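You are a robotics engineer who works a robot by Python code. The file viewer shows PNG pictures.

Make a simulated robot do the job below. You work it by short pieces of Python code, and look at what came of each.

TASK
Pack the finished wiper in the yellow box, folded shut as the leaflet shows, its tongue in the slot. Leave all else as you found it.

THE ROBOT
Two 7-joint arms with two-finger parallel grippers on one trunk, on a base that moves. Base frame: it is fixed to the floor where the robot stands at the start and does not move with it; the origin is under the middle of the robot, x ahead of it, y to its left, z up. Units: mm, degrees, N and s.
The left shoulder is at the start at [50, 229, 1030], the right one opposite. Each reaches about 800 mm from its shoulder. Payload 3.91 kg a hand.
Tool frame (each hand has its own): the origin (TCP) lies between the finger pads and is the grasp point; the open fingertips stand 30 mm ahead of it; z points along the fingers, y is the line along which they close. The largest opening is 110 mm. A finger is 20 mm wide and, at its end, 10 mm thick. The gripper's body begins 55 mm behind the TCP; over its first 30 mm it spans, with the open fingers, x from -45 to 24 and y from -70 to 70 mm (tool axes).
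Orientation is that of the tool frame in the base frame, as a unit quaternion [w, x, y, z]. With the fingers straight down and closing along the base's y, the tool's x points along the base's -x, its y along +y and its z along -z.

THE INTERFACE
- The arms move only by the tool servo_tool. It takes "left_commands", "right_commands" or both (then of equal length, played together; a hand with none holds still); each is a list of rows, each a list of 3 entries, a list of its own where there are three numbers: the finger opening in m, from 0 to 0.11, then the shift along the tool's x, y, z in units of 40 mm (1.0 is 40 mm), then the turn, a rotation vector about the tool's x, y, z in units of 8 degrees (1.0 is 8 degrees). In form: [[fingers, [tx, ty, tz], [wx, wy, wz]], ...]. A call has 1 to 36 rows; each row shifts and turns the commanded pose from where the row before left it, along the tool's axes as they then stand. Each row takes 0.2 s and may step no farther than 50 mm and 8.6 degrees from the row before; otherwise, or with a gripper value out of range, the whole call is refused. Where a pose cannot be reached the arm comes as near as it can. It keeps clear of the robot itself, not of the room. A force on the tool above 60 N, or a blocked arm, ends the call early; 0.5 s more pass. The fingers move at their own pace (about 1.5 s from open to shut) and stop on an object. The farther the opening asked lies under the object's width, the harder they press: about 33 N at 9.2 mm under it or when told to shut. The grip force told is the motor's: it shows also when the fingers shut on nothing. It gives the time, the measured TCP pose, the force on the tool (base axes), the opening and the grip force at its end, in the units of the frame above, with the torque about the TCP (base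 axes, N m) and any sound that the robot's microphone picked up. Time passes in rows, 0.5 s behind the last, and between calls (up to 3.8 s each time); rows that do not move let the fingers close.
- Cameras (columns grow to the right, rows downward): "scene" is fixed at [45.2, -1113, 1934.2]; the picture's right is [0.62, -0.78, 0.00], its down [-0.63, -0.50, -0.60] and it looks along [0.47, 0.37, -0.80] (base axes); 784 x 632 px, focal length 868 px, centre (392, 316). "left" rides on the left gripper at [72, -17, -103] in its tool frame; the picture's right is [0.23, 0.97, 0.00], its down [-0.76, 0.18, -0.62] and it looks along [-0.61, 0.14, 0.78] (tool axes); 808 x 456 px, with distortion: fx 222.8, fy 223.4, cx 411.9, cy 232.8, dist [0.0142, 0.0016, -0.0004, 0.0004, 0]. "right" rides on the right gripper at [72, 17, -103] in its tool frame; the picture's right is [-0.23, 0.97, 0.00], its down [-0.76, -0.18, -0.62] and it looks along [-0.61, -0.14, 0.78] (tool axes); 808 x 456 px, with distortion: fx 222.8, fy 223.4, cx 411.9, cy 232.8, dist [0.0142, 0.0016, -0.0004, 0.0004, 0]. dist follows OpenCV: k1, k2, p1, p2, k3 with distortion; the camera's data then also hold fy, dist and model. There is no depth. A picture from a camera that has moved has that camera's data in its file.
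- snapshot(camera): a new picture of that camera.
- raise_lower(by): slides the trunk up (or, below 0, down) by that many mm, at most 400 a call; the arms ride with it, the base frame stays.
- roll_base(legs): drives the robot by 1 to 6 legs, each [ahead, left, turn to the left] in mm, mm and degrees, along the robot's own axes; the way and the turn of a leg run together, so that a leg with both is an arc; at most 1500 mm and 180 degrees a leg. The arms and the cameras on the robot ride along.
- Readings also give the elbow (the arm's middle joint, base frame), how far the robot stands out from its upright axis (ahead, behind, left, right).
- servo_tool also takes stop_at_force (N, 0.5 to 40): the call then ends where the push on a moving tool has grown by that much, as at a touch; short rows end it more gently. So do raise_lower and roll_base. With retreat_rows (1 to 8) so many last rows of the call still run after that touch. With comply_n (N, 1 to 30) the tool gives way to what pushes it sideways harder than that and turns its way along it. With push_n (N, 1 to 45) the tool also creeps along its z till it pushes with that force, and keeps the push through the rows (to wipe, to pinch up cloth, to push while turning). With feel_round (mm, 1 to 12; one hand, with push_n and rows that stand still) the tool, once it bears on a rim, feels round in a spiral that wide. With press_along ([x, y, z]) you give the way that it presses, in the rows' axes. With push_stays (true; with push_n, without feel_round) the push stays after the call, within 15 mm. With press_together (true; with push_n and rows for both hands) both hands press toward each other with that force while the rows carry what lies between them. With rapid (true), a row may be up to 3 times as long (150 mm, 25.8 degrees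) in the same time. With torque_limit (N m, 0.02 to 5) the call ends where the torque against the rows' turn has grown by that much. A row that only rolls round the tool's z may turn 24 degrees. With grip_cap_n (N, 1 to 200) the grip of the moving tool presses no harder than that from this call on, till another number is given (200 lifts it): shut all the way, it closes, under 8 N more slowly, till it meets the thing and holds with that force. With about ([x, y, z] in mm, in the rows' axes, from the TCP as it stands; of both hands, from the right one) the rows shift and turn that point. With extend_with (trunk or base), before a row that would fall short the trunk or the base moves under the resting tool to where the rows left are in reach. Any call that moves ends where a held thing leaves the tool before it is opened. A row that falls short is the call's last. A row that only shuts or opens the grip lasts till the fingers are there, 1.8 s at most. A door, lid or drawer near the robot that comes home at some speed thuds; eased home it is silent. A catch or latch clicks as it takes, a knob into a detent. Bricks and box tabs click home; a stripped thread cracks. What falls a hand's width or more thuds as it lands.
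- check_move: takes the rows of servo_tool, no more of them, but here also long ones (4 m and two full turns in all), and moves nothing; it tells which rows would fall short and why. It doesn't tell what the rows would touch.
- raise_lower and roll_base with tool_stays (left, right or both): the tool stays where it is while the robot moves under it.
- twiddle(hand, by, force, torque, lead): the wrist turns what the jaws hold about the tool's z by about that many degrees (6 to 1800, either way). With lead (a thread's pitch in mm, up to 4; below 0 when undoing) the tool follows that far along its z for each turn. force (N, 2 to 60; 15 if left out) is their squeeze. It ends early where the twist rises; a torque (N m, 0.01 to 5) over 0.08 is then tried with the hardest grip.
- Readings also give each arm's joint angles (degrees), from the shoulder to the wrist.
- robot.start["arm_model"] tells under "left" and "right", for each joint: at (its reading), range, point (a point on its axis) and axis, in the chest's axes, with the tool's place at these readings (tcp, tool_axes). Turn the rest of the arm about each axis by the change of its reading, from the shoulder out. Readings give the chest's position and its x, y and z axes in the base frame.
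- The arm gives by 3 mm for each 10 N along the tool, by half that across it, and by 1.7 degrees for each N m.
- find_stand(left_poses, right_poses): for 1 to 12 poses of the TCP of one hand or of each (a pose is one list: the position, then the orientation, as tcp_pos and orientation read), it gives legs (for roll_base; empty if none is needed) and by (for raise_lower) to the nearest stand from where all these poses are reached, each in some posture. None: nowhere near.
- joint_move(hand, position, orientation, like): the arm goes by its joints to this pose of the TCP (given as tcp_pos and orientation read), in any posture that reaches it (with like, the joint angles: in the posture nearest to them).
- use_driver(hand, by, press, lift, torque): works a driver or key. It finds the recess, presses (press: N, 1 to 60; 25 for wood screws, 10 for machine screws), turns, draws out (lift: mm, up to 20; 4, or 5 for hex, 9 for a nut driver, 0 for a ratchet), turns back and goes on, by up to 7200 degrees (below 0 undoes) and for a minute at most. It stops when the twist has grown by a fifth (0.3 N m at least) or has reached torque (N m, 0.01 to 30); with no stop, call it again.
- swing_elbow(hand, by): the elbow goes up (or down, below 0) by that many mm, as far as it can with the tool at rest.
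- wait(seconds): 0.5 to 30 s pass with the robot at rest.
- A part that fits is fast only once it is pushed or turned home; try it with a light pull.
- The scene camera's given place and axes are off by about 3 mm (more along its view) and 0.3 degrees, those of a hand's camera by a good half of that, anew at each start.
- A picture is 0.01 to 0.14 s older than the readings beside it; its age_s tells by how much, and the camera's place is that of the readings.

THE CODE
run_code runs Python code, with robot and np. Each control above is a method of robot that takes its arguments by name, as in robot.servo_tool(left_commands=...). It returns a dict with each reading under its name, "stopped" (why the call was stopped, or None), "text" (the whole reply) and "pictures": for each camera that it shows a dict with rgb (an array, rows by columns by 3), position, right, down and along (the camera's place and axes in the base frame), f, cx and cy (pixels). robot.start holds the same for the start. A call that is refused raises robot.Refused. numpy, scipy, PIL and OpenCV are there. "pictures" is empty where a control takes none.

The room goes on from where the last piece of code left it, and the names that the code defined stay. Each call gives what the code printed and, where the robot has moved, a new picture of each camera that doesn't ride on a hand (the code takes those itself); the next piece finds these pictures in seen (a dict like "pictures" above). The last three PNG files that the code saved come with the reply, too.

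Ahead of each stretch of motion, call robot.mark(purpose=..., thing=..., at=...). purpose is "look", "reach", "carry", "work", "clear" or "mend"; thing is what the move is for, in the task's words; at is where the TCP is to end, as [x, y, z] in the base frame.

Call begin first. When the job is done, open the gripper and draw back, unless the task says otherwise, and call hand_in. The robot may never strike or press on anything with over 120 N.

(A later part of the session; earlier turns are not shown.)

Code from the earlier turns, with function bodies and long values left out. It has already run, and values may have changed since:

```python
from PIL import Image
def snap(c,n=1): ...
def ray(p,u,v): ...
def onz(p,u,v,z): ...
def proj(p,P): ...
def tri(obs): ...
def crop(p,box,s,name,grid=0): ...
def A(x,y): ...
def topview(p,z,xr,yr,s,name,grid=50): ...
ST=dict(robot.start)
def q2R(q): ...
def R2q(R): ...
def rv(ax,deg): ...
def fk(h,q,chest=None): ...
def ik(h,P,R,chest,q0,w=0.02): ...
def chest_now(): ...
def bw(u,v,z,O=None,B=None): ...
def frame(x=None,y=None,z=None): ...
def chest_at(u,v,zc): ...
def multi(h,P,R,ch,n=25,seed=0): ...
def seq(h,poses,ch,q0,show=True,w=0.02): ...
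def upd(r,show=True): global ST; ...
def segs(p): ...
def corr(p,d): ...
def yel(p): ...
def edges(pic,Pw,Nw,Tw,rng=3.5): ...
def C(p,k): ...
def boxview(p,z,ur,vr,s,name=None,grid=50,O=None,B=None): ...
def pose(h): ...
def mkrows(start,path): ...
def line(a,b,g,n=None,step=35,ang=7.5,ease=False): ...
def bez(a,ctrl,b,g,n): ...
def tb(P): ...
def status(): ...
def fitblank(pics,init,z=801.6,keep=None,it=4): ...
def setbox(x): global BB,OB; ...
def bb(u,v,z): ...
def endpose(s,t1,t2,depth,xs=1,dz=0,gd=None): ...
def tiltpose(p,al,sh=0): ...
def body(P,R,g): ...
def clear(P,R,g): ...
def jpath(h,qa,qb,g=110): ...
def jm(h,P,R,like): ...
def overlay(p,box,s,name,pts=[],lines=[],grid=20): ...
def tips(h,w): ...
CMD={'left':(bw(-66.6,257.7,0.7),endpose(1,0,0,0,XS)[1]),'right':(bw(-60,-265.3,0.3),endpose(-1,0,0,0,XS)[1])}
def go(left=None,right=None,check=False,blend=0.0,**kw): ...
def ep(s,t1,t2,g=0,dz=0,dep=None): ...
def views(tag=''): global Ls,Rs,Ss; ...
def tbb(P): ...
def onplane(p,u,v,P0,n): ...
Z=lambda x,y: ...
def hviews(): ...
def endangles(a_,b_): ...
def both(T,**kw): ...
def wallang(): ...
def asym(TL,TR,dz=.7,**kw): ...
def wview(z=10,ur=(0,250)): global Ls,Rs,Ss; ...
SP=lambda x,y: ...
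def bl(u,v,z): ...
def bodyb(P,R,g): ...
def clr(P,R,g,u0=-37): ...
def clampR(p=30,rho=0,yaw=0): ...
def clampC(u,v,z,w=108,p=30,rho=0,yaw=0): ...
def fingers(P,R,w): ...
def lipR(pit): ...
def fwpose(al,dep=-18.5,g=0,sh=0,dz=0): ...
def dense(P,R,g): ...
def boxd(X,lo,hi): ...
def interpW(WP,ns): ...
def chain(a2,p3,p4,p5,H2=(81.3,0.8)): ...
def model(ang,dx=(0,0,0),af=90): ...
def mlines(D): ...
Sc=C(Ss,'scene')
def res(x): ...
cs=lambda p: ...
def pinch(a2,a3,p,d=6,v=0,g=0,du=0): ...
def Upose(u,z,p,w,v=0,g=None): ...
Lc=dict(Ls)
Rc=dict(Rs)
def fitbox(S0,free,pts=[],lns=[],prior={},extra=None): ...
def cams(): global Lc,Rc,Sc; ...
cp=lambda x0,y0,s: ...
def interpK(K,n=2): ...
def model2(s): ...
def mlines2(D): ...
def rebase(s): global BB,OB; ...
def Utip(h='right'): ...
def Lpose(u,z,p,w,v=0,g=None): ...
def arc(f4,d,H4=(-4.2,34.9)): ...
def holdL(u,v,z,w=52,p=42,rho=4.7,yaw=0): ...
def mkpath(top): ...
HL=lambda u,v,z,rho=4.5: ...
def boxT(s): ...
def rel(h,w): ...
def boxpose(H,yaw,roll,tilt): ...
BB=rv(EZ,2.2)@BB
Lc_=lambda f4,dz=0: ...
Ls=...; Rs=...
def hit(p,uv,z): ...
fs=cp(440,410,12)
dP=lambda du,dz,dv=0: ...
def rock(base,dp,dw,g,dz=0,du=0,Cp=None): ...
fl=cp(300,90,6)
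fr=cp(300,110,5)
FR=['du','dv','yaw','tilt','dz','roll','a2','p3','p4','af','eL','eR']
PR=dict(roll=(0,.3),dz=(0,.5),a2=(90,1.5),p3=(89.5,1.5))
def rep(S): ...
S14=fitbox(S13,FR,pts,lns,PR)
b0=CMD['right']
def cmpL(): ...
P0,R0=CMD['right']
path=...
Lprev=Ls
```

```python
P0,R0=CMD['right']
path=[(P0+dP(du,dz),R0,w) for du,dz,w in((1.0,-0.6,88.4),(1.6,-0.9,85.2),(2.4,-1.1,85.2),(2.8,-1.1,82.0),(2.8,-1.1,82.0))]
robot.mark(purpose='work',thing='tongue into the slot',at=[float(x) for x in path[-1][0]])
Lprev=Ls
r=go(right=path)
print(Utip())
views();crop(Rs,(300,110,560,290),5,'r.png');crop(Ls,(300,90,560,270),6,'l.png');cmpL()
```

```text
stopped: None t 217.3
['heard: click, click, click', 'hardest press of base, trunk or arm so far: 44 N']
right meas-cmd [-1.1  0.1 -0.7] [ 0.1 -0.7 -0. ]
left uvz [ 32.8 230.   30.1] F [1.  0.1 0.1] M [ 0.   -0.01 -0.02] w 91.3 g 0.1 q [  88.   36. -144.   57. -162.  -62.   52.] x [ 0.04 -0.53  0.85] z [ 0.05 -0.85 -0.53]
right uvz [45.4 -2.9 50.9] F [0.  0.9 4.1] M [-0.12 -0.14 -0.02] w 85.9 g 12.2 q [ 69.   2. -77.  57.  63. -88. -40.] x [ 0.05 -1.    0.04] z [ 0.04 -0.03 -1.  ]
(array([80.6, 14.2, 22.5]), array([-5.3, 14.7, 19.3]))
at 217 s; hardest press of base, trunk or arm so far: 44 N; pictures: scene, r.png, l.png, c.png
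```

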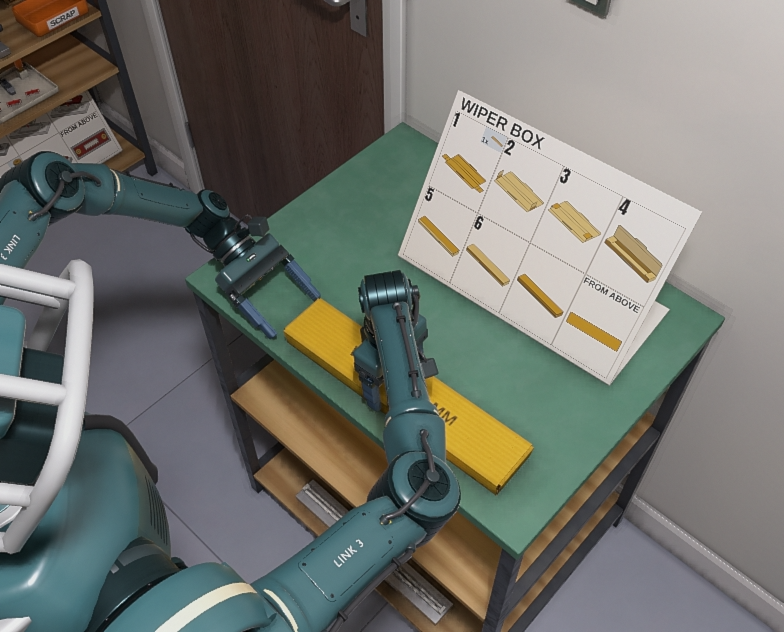

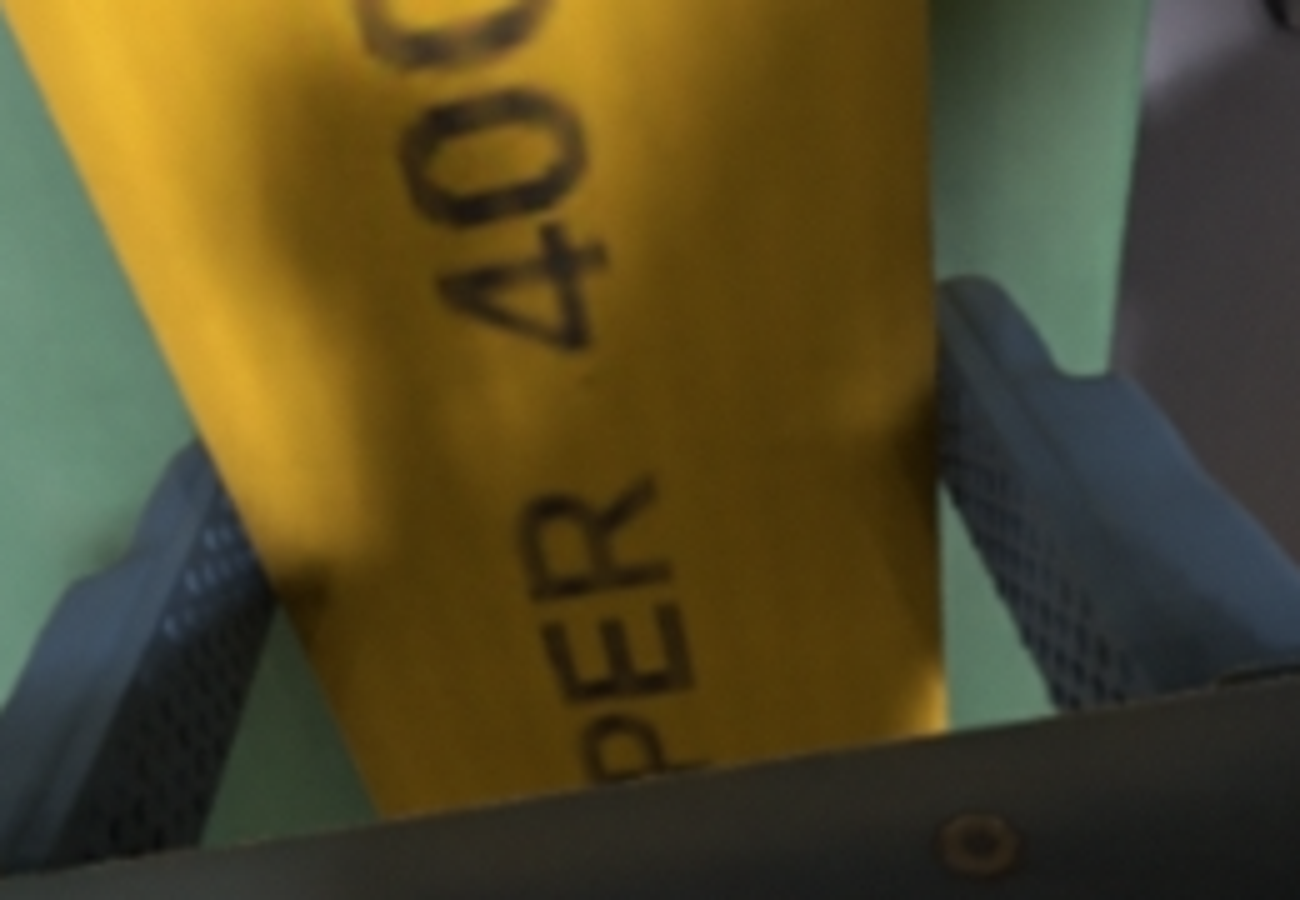

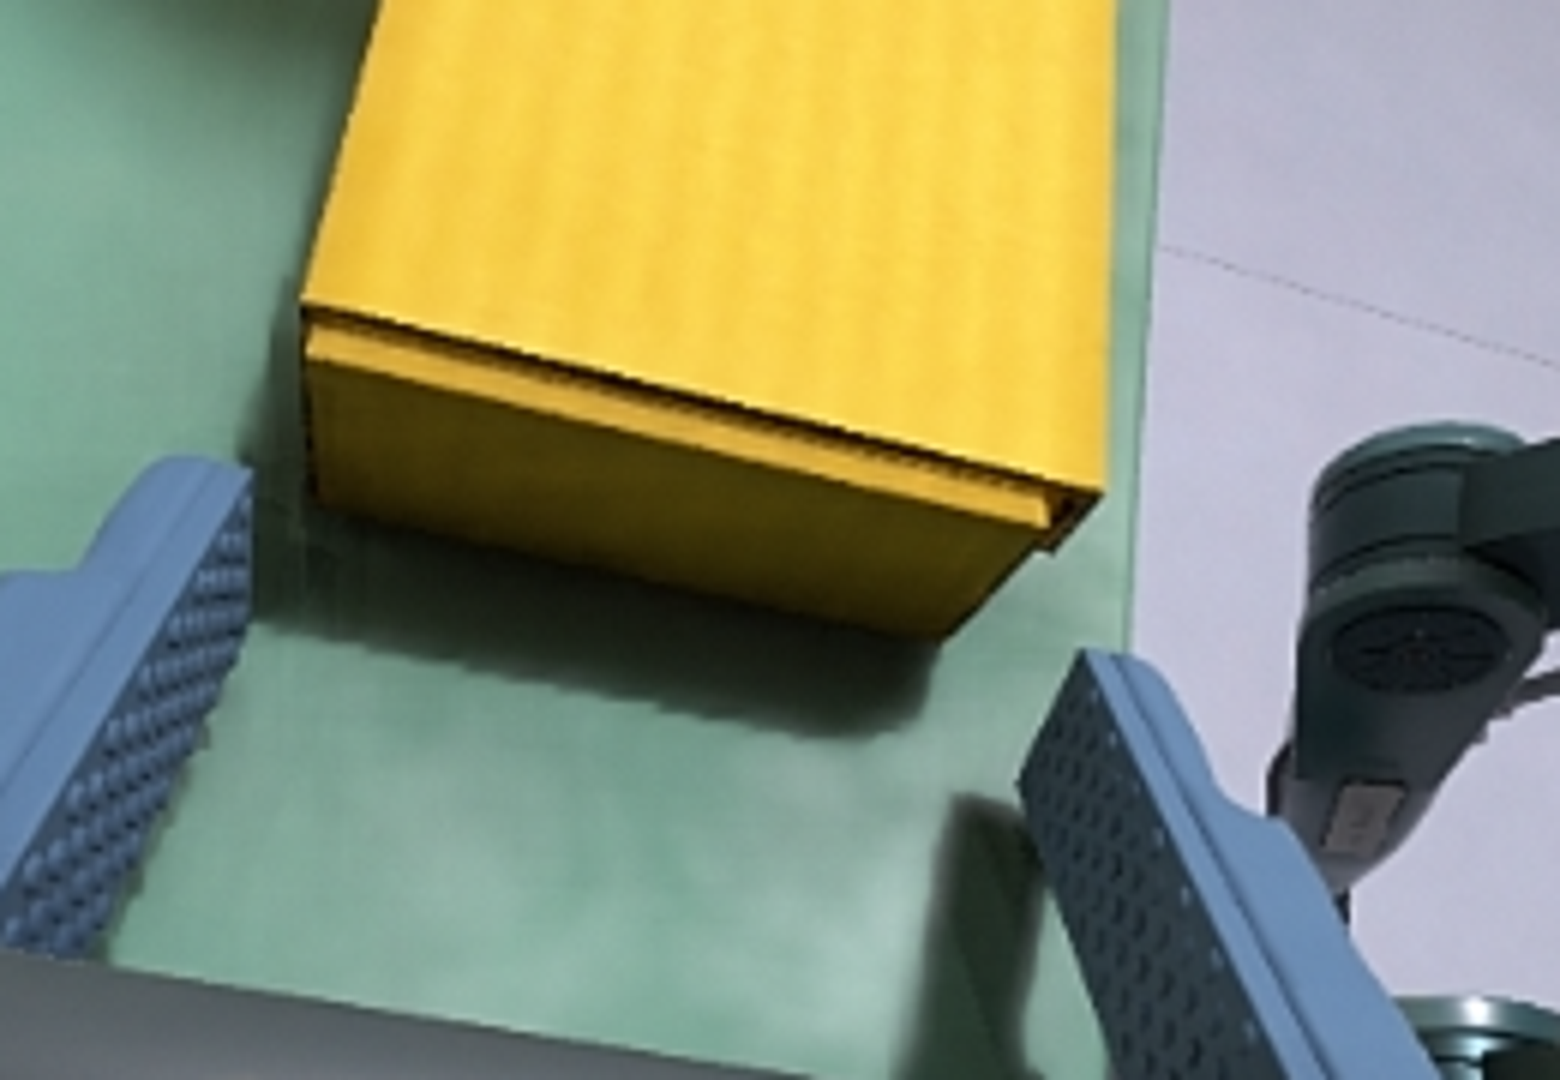

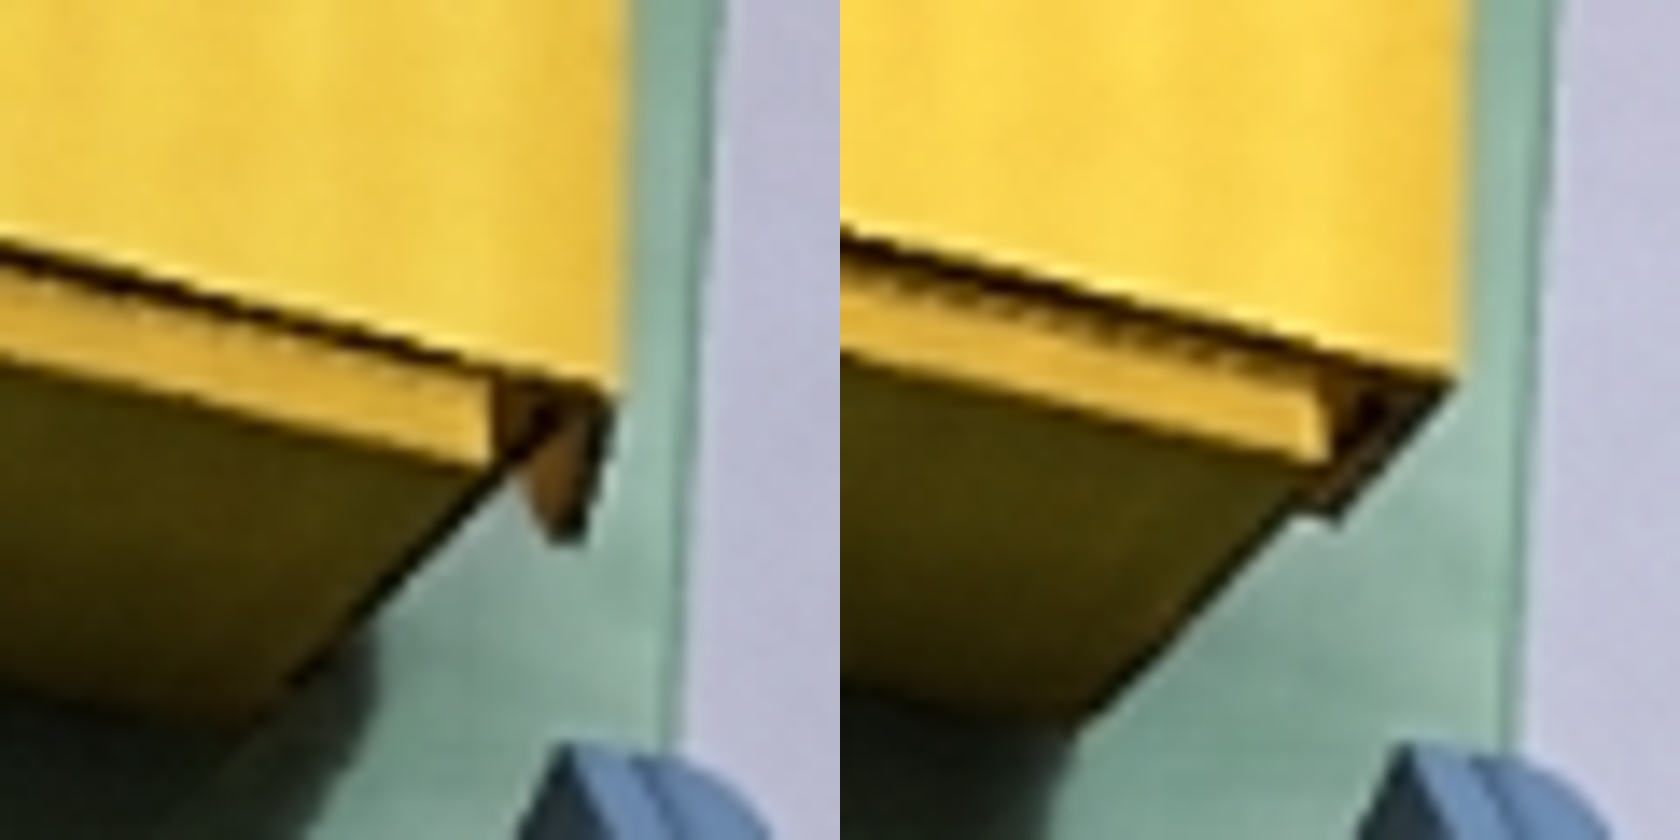

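```python
cams()
pts=[(Lc,'H3L',fl(304,302),1),(Lc,'H4L',fl(1098,493),1),(Lc,'chL',fl(1049,550),1),(Lc,'H1L',fl(942,642),1),(Lc,'H2L',fl(317,506),1),(Lc,'HdfL',fl(1050,530),1),(Lc,'HdbL',fl(307,357),1)]
lns=[(Lc,('H3L','H3R'),fl(382,0),.7),(Lc,('H4L','H4R'),fl(1113,0),.7),(Rc,('H3L','H3R'),fr(0,15),.5),(Rc,('H3L','H3R'),fr(382,816),.5),(Rc,('H4L','H4R'),fr(925,20),.5),(Rc,('H4L','H4R'),fr(943,700),.5)]
crop(Sc,(440,410,560,520),12,'s2.png')
crop(Sc,(390,80,710,390),5,'lf.png')
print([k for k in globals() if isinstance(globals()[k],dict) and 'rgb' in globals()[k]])
import os;print([f for f in os.listdir('.') if f.endswith('.png')])
```

```text
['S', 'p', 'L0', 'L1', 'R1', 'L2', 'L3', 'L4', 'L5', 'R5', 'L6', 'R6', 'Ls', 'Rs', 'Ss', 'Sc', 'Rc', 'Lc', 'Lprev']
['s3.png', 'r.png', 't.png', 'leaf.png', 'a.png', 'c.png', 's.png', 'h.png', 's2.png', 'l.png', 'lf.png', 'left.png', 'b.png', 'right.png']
at 217 s; hardest press of base, trunk or arm so far: 44 N; pictures: s2.png, lf.png
```

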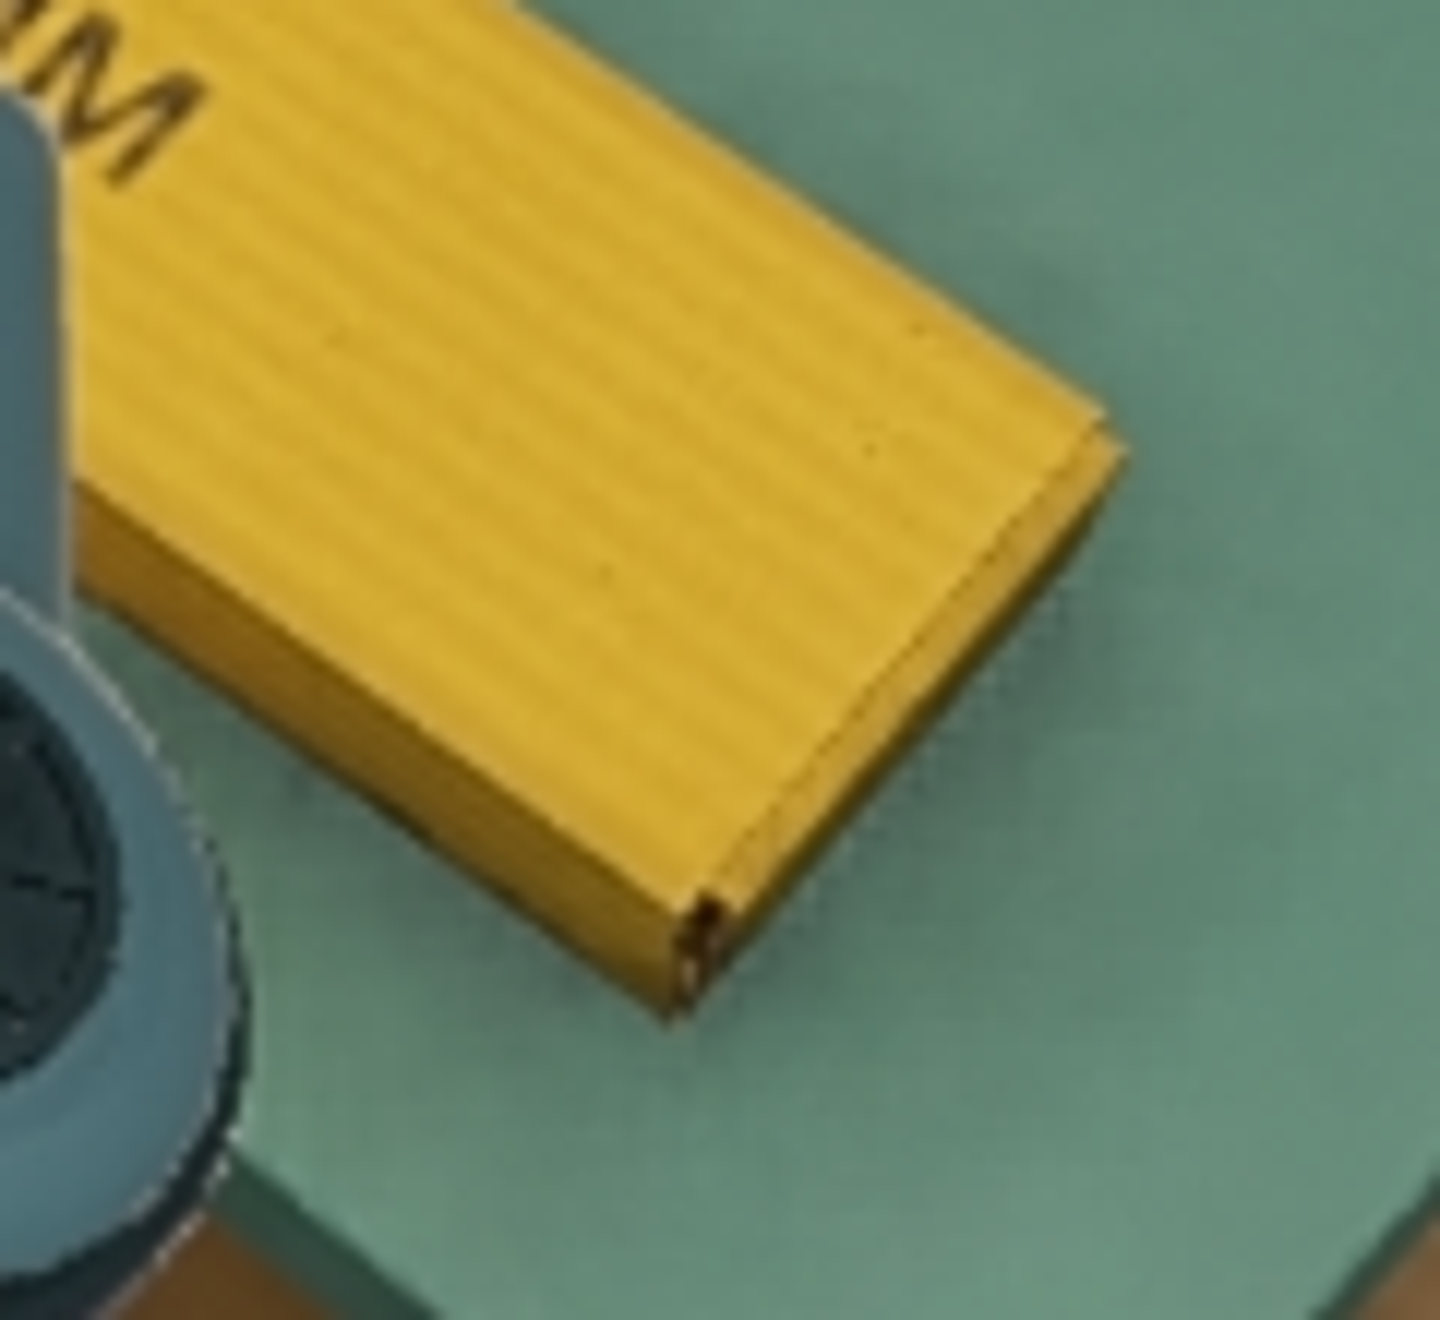

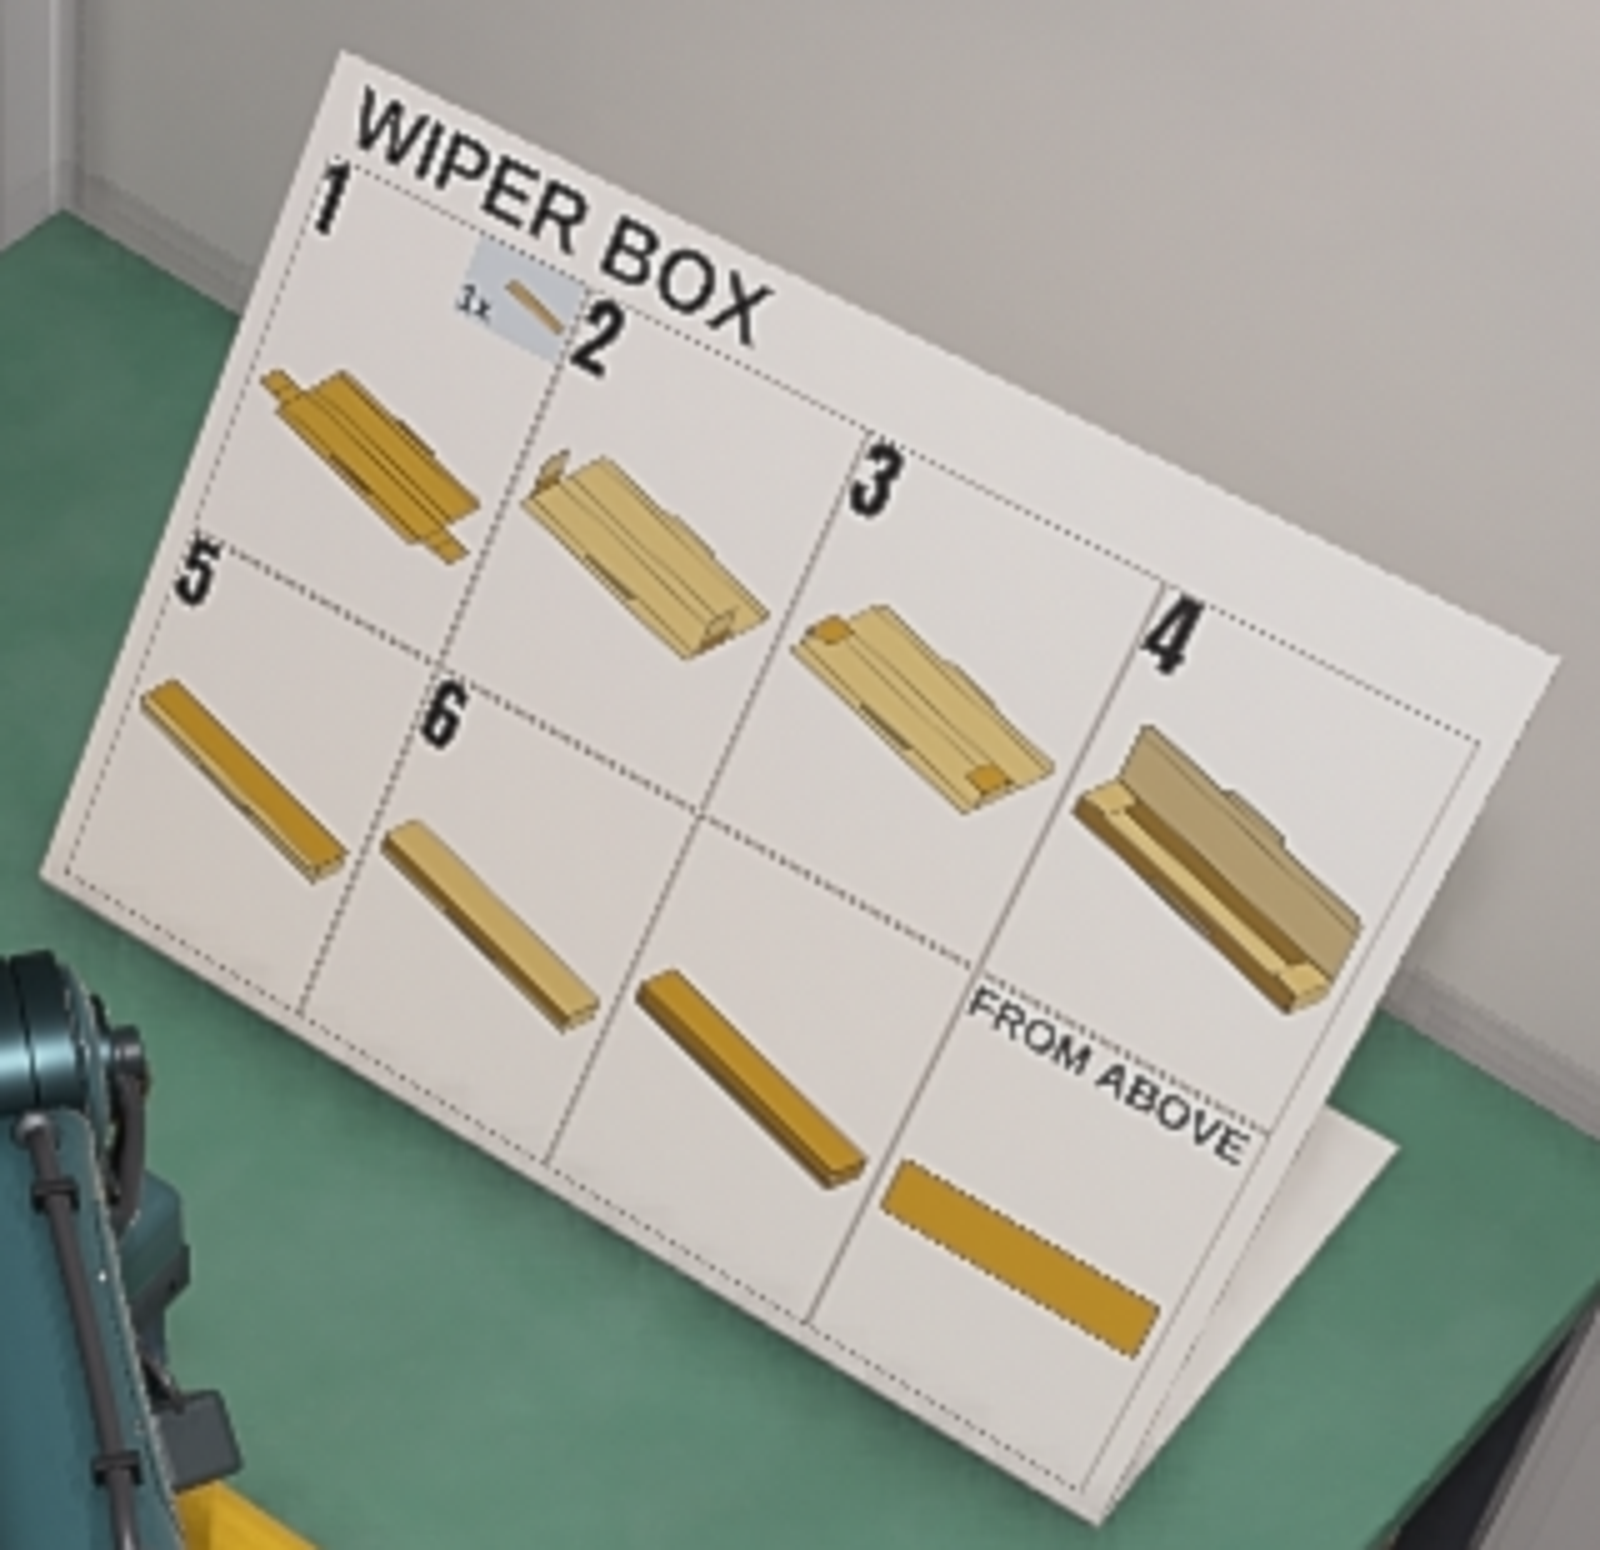

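```python
pts+=[(Sc,'H3R',fs(1104,416),1.5),(Sc,'H4R',fs(678,922),1.5),(Sc,'HdbR',fs(1130,452),1.5),(Sc,'HdfR',fs(742,922),1),(Sc,'H1R',fs(675,1024),1)]
S0=dict(S14);S0['p4']=90
S15=fitbox(S0,FR[:9]+['eL','eR'],pts,lns,PR)
S15['af']=90
S15=rebase(S15);D=rep(S15);print()
P,R=pose('left');w=ST['left_width']
print(fingers(P,R,w));print([tbb(P+R@np.array([10,s*20,30])).round(1) for s in(-1,1)])
print((BB.T@R).round(3))
overlay(Lc,(300,90,560,270),6,'l.png',lines=mlines2(D))
# table corners
for uv in [(515,553),(724,320),(186,281)]:
    o,d=ray(Sc,*uv);t=(800-o[2])/d[2];print('table',tbb(o+t*d).round(0))
print(pose('right')[0],ST['right_elbow'] if 'right_elbow' in ST else [k for k in ST])
```

```text
{'du': (-0.5, 0.4), 'dv': (-0.4, 0.5), 'yaw': (-0.6, 0.1), 'tilt': (0.4, 0.5), 'dz': (0.1, 0.4), 'roll': (-0.3, 0.2), 'a2': (91.0, 0.7), 'p3': (88.2, 0.7), 'p4': (90.0, 3.9), 'eL': (81.9, 1.1), 'eR': (80.9, 1.6)}
[-0.2  0.4  0.4  0.2 -0.2  0.9  1.4  0.2 -0.7 -1.3  0.1  0.7 -0.1 -0.6  0.4  0.6  1.  -1.1 -0.1  0.6 -0.8  0.3 -0.3  0.7 -0.4 -0.1 -0.5 -0.4  1.5  0.7 -0.9
  0.2  0.6 -0.9]
H3 [80.5  0.2 35.5]; H4 [-4.   0.2 36.1]; H5 [-4.2  0.1 13.7]; H1 [-1.6  0.   0.9]; H2 [81.3  0.   1.5]; fw [-1.9  0.2 34.2]; tt [ 8.6  0.1 14.3]; s0 [-1.7  0.   8.1]; s1 [-1.7  0.1 14.9]; 
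[array([[ 82., 219.,  23.],
       [ 82., 229.,   6.],
       [ 92., 229.,   6.]]), array([[ -9., 218.,  23.],
       [-10., 228.,   6.],
       [-20., 228.,   6.]])]
[array([ 56.3, 218.6,  22.7]), array([ 16.3, 218.2,  22.9])]
[[ 0.01 -1.    0.01]
 [-0.53 -0.01 -0.85]
 [ 0.85  0.   -0.53]]
table [ -52. -278.    0.]
table [ 492. -306.    0.]
table [-23. 428.   0.]
[ 599.3 -669.7  850.9] [381.5, -873.2, 1057.3]
at 217 s; hardest press of base, trunk or arm so far: 44 N; pictures: l.png
```

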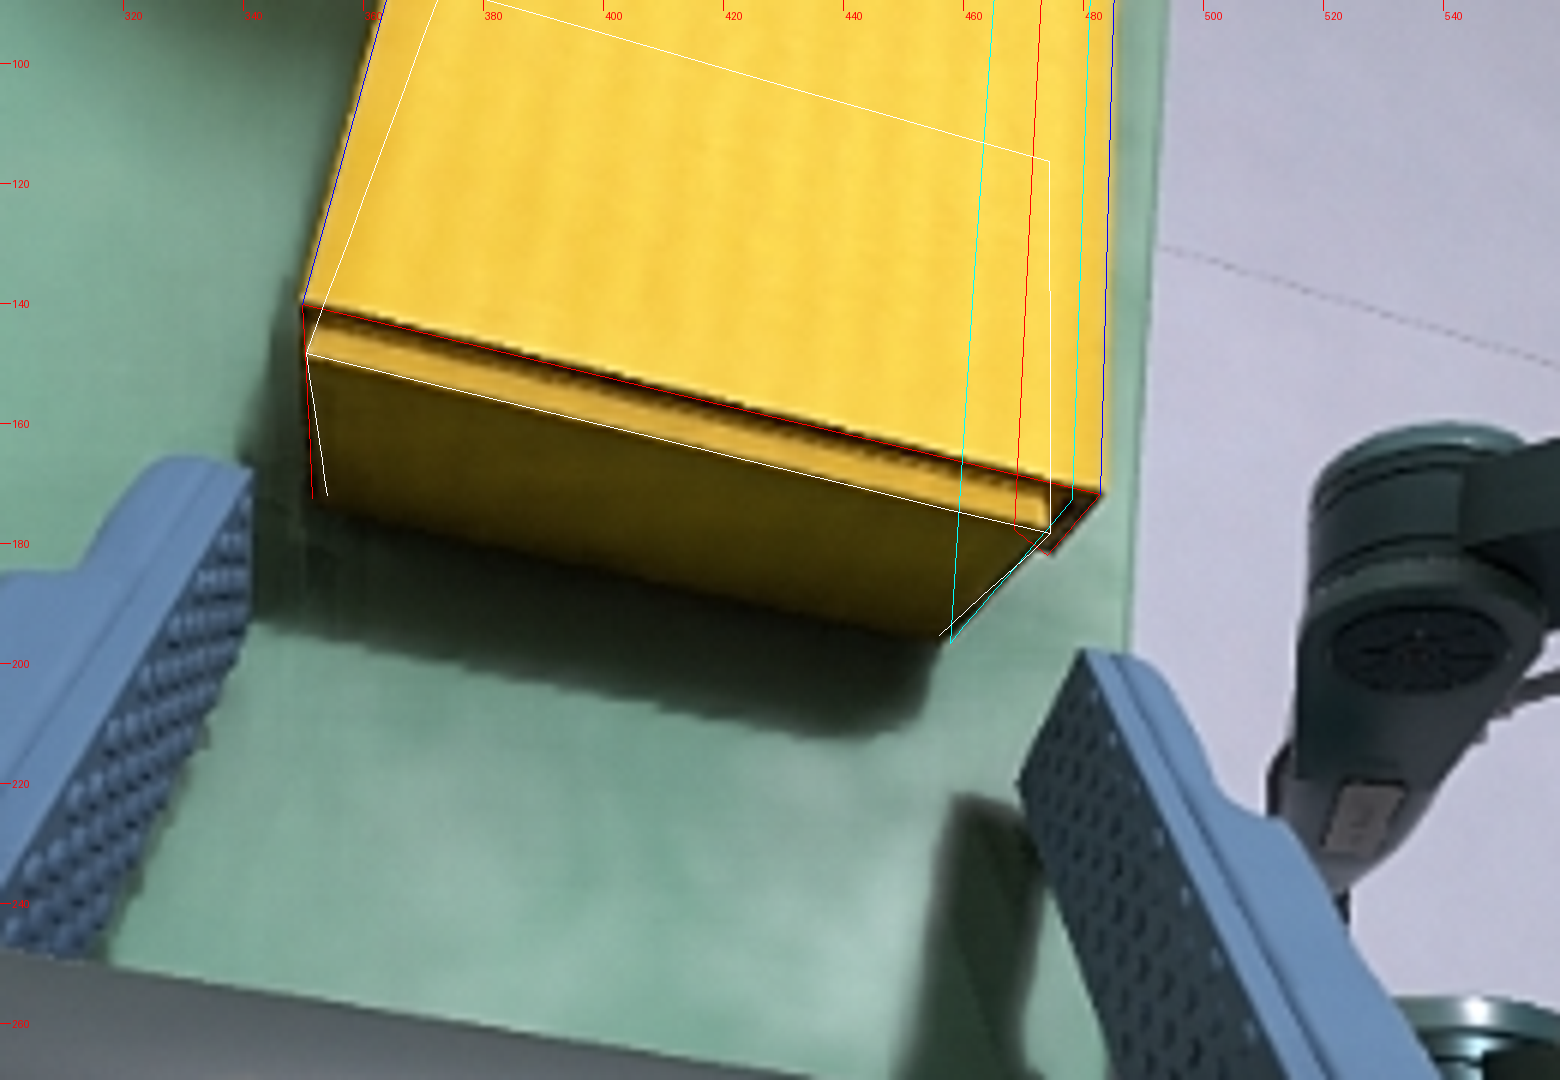

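```python
CMD['left']=pose('left');P0,R0=CMD['left']
path=[(P0+dP(du,dz,dv),R0,44) for du,dz,dv in((1,-0.3,-1.5),(2,-0.6,-3),(3,-0.8,-5),(3,-0.8,-9),(3,-0.8,-13),(3,-0.8,-17.4))]
go(left=path,check=True)
robot.mark(purpose='work',thing='left end wall of the yellow box',at=[float(x) for x in path[-1][0]])
Lprev=Ls
r=go(left=path,stop_at_force=4.5)
P,R=pose('left');w=ST['left_width'];print([tbb(P+R@np.array([10,s*w/2,30])).round(1) for s in(-1,1)])
views();crop(Ls,(300,90,560,270),6,'l.png')
```

```text
every row is in reach
stopped: stopped in row 6 (left hand): the force on the tool changed by as much as was asked; the commanded pose now lies on the row's line, as far along as the tool got t 219.1
['hardest press of base, trunk or arm so far: 44 N']
left meas-cmd [0. 0. 0.] [0. 0. 0.]
left uvz [ 37.  222.8  28.3] F [-0.8  0.4 -0.2] M [-0.02 -0.   -0.01] w 43.4 g 0.0 q [  87.   35. -144.   57. -161.  -61.   52.] x [ 0.04 -0.52  0.85] z [ 0.05 -0.85 -0.53]
right uvz [46.7 -4.6 50.7] F [-0.2 -0.3  0.7] M [ 0.03 -0.05  0.03] w 85.8 g 11.7 q [ 69.   2. -77.  57.  63. -88. -40.] x [ 0.06 -1.    0.04] z [ 0.04 -0.03 -1.  ]
[array([ 61.9, 211.3,  21. ]), array([ 18.5, 210.7,  21.1])]
at 219 s; hardest press of base, trunk or arm so far: 44 N; pictures: scene, h.png, s.png, l.png
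```

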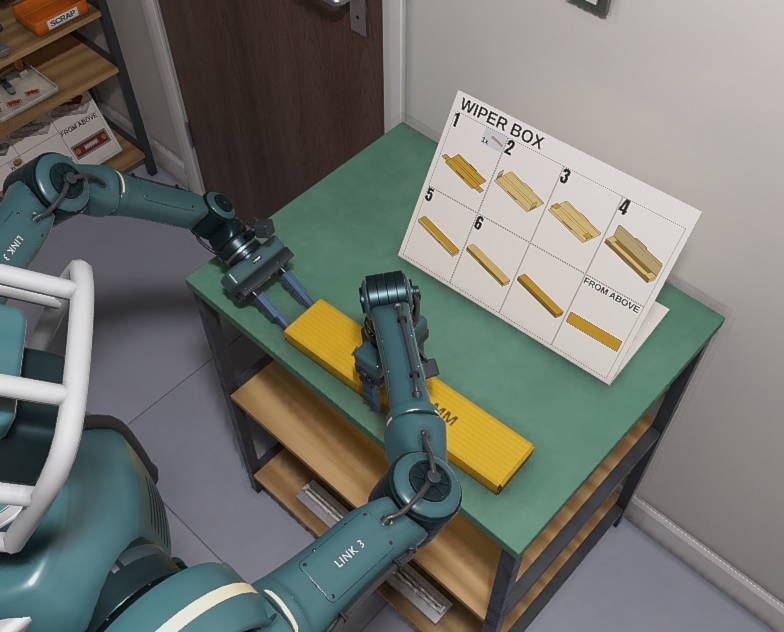

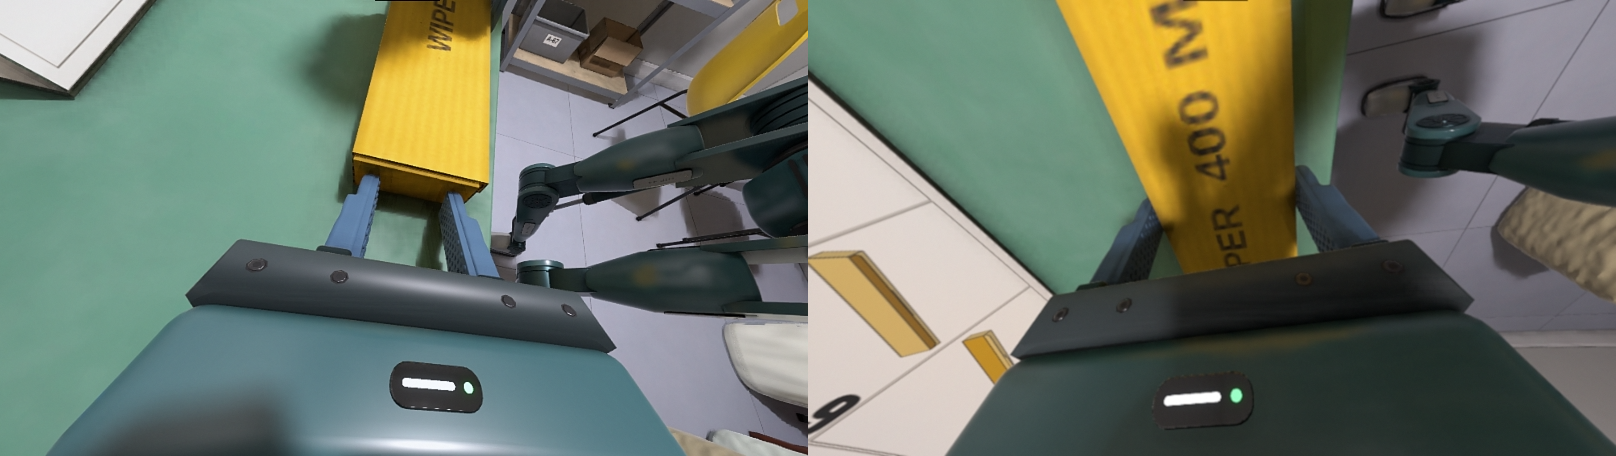

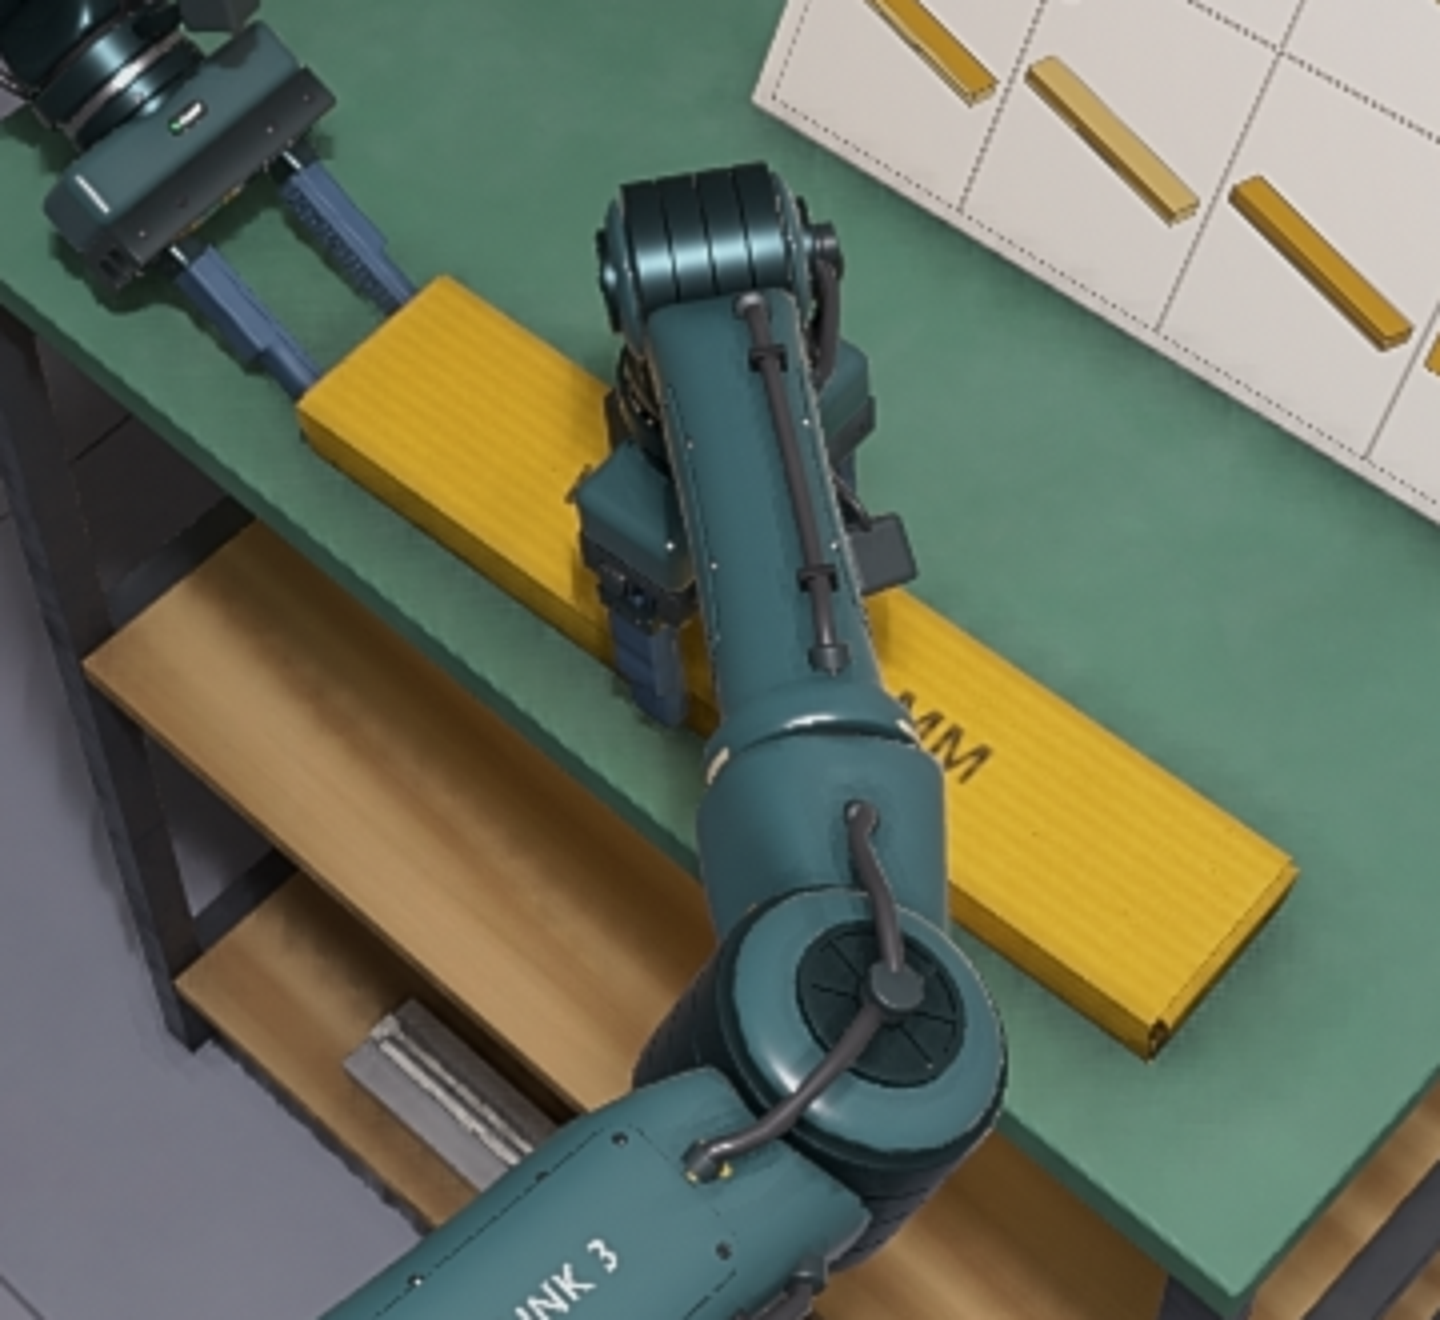

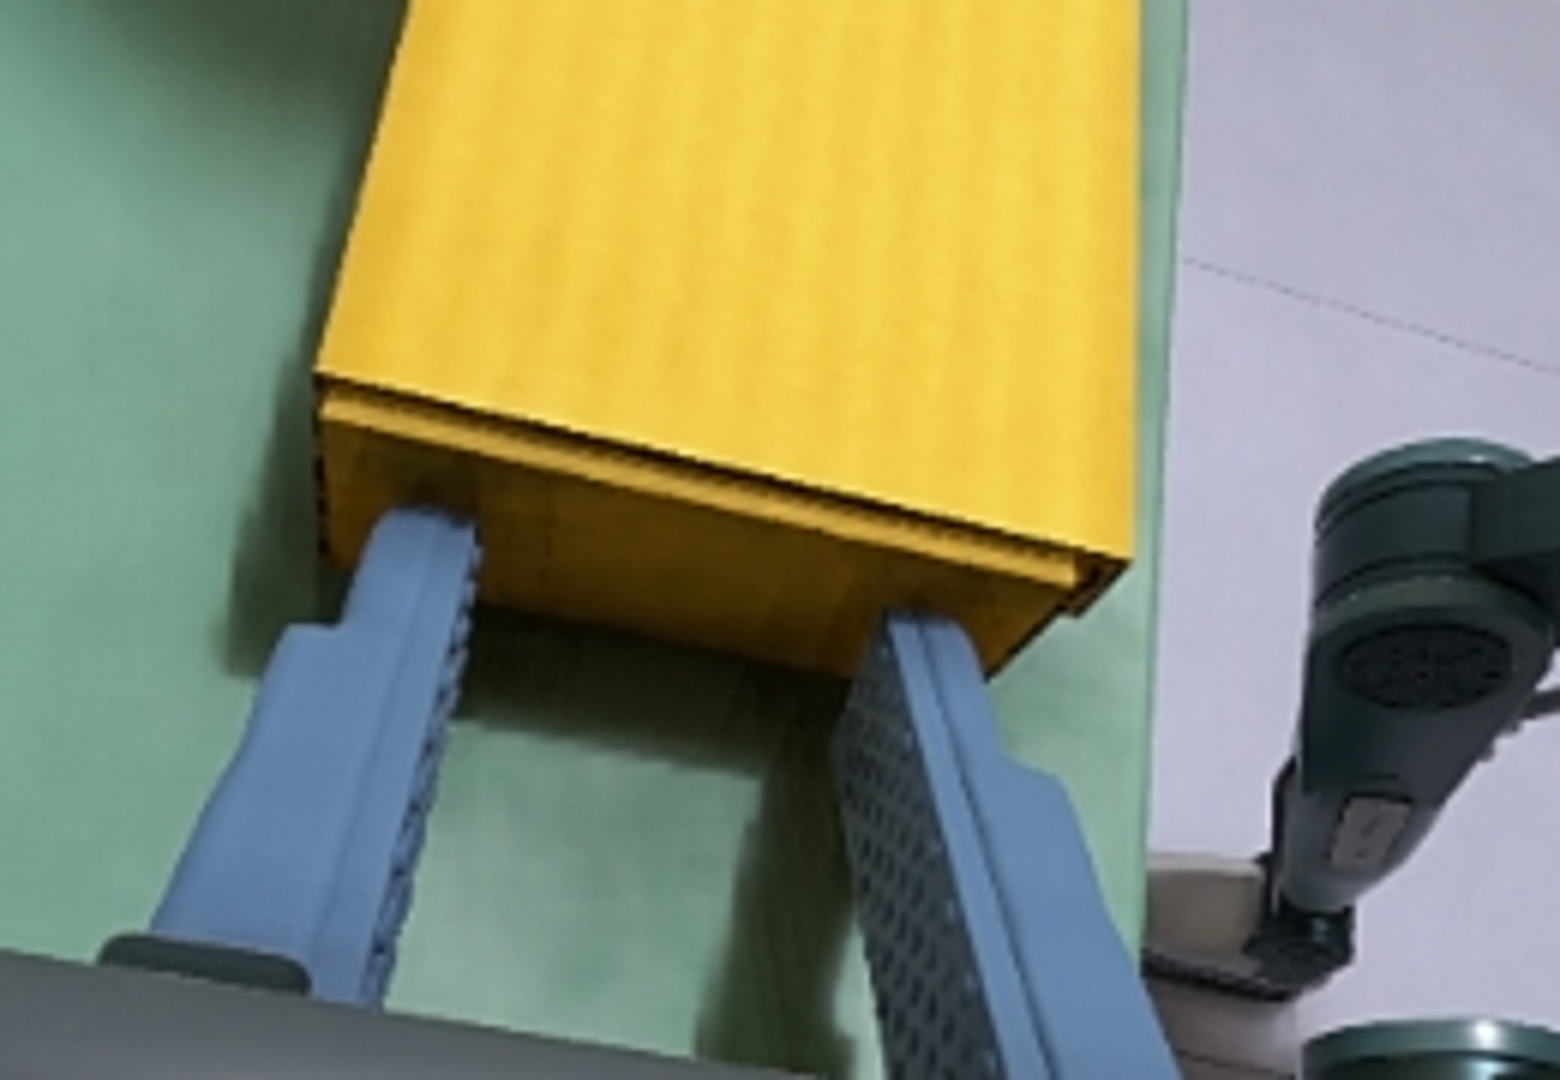

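```python
cams()
pts=[(Lc,'H3L',fl(317,376),1),(Lc,'H4L',fl(1128,557),1),(Lc,'chL',fl(1078,615),1),(Lc,'H1L',fl(985,680),.5),(Lc,'H2L',fl(327,560),.5),(Lc,'HdfL',fl(1076,588),1),(Lc,'HdbL',fl(322,420),1),
(Sc,'H3R',SP(1289,857),1.5),(Sc,'H4R',SP(1150,1024),1),(Sc,'HdbR',SP(1299,872),1.5),(Sc,'H1R',SP(1149,1061),1),(Sc,'H3L',SP(443,276),1),(Sc,'H4L',SP(298,403),1)]
lns=[(Lc,('H3L','H3R'),fl(410,0),.7),(Lc,('H4L','H4R'),fl(1138,0),.7)]
S16=fitbox(S15,FR[:9]+['eL','eR'],pts,lns,PR)
D=rep(S16)
im=Image.new('RGB',(1680,1680))
for j,(p,b1,b2) in enumerate(((Lprev,(335,125,385,175),(450,155,500,205)),(Ls,(335,135,385,185),(455,165,505,215)))):
    for i,b in enumerate((b1,b2)): im.paste(Image.fromarray(p['rgb']).crop(b).resize((840,840),Image.BICUBIC),(840*i,840*j))
im.save('c.png')
print(r['text'])
```

```text
{'du': (-0.1, 0.5), 'dv': (-1.1, 0.5), 'yaw': (0.4, 0.1), 'tilt': (0.3, 0.6), 'dz': (0.3, 0.5), 'roll': (-0.0, 0.2), 'a2': (90.5, 0.7), 'p3': (88.4, 0.8), 'p4': (88.9, 3.8), 'eL': (84.0, 1.1), 'eR': (81.9, 1.8)}
[-0.7  0.3  0.5  0.4 -0.1  0.5 -1.   1.9 -0.3  0.3  0.9  0.6  0.  -0.5  1.7  1.1  1.2  0.   0.1 -0.1  0.   1.   0.3 -0.2 -0.2 -0.1 -0.1  0.2 -0.   0.6  0.3
 -0.7]
H3 [80.7 -0.8 35.6]; H4 [-3.8 -1.4 36.8]; H5 [-4.5 -1.4 14.4]; H1 [-1.7 -1.4  1.1]; H2 [81.1 -0.9  1.6]; fw [-1.9 -1.4 34.4]; tt [ 8.3 -1.3 14.6]; s0 [-1.8 -1.4  8.3]; s1 [-1.8 -1.4 15.1]; time_s: 219.1
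left_tcp_pos: [610.8, -444.1, 828.3]
left_orientation: [-0.35, -0.61, 0.625, -0.339]
left_ft_force: [-0.8, 0.5, -0.2]
left_moment: [-0.02, 0.0, -0.01]
left_width: 43.4
left_grasp_force: 0.0
left_joint angles: [87.3, 35.2, -143.6, 56.9, -161.3, -61.2, 52.5]
left_elbow: [397.1, -252.8, 1136.5]
right_tcp_pos: [600.5, -671.5, 850.7]
right_orientation: [0.001, -0.696, 0.718, -0.026]
right_ft_force: [-0.2, -0.3, 0.7]
right_moment: [0.03, -0.05, 0.03]
right_width: 85.8
right_grasp_force: 11.7
right_joint angles: [69.3, 2.2, -77.1, 56.9, 63.3, -88.5, -40.3]
right_elbow: [379.9, -874.2, 1060.0]
left joints allow a turn about the tool's z of: [220.0, -120.0]
trunk travel left (down, up): [-383.0, 120.0]
robot x, y, heading: [57.1, -621.4, -4.7]
stands out: [604.0, 295.0, 469.0, 295.0]
chest position: [55.2, -623.5, 1161.8]
chest axes: [[0.9965, -0.0839, 0.0001], [0.0839, 0.9965, 0.0001], [-0.0001, -0.0001, 1.0]]
hardest press of base, trunk or arm so far: 44 N
stopped in row 6 (left hand): the force on the tool changed by as much as was asked; the commanded pose now lies on the row's line, as far along as the tool got
at 219 s; hardest press of base, trunk or arm so far: 44 N; pictures: c.png
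```

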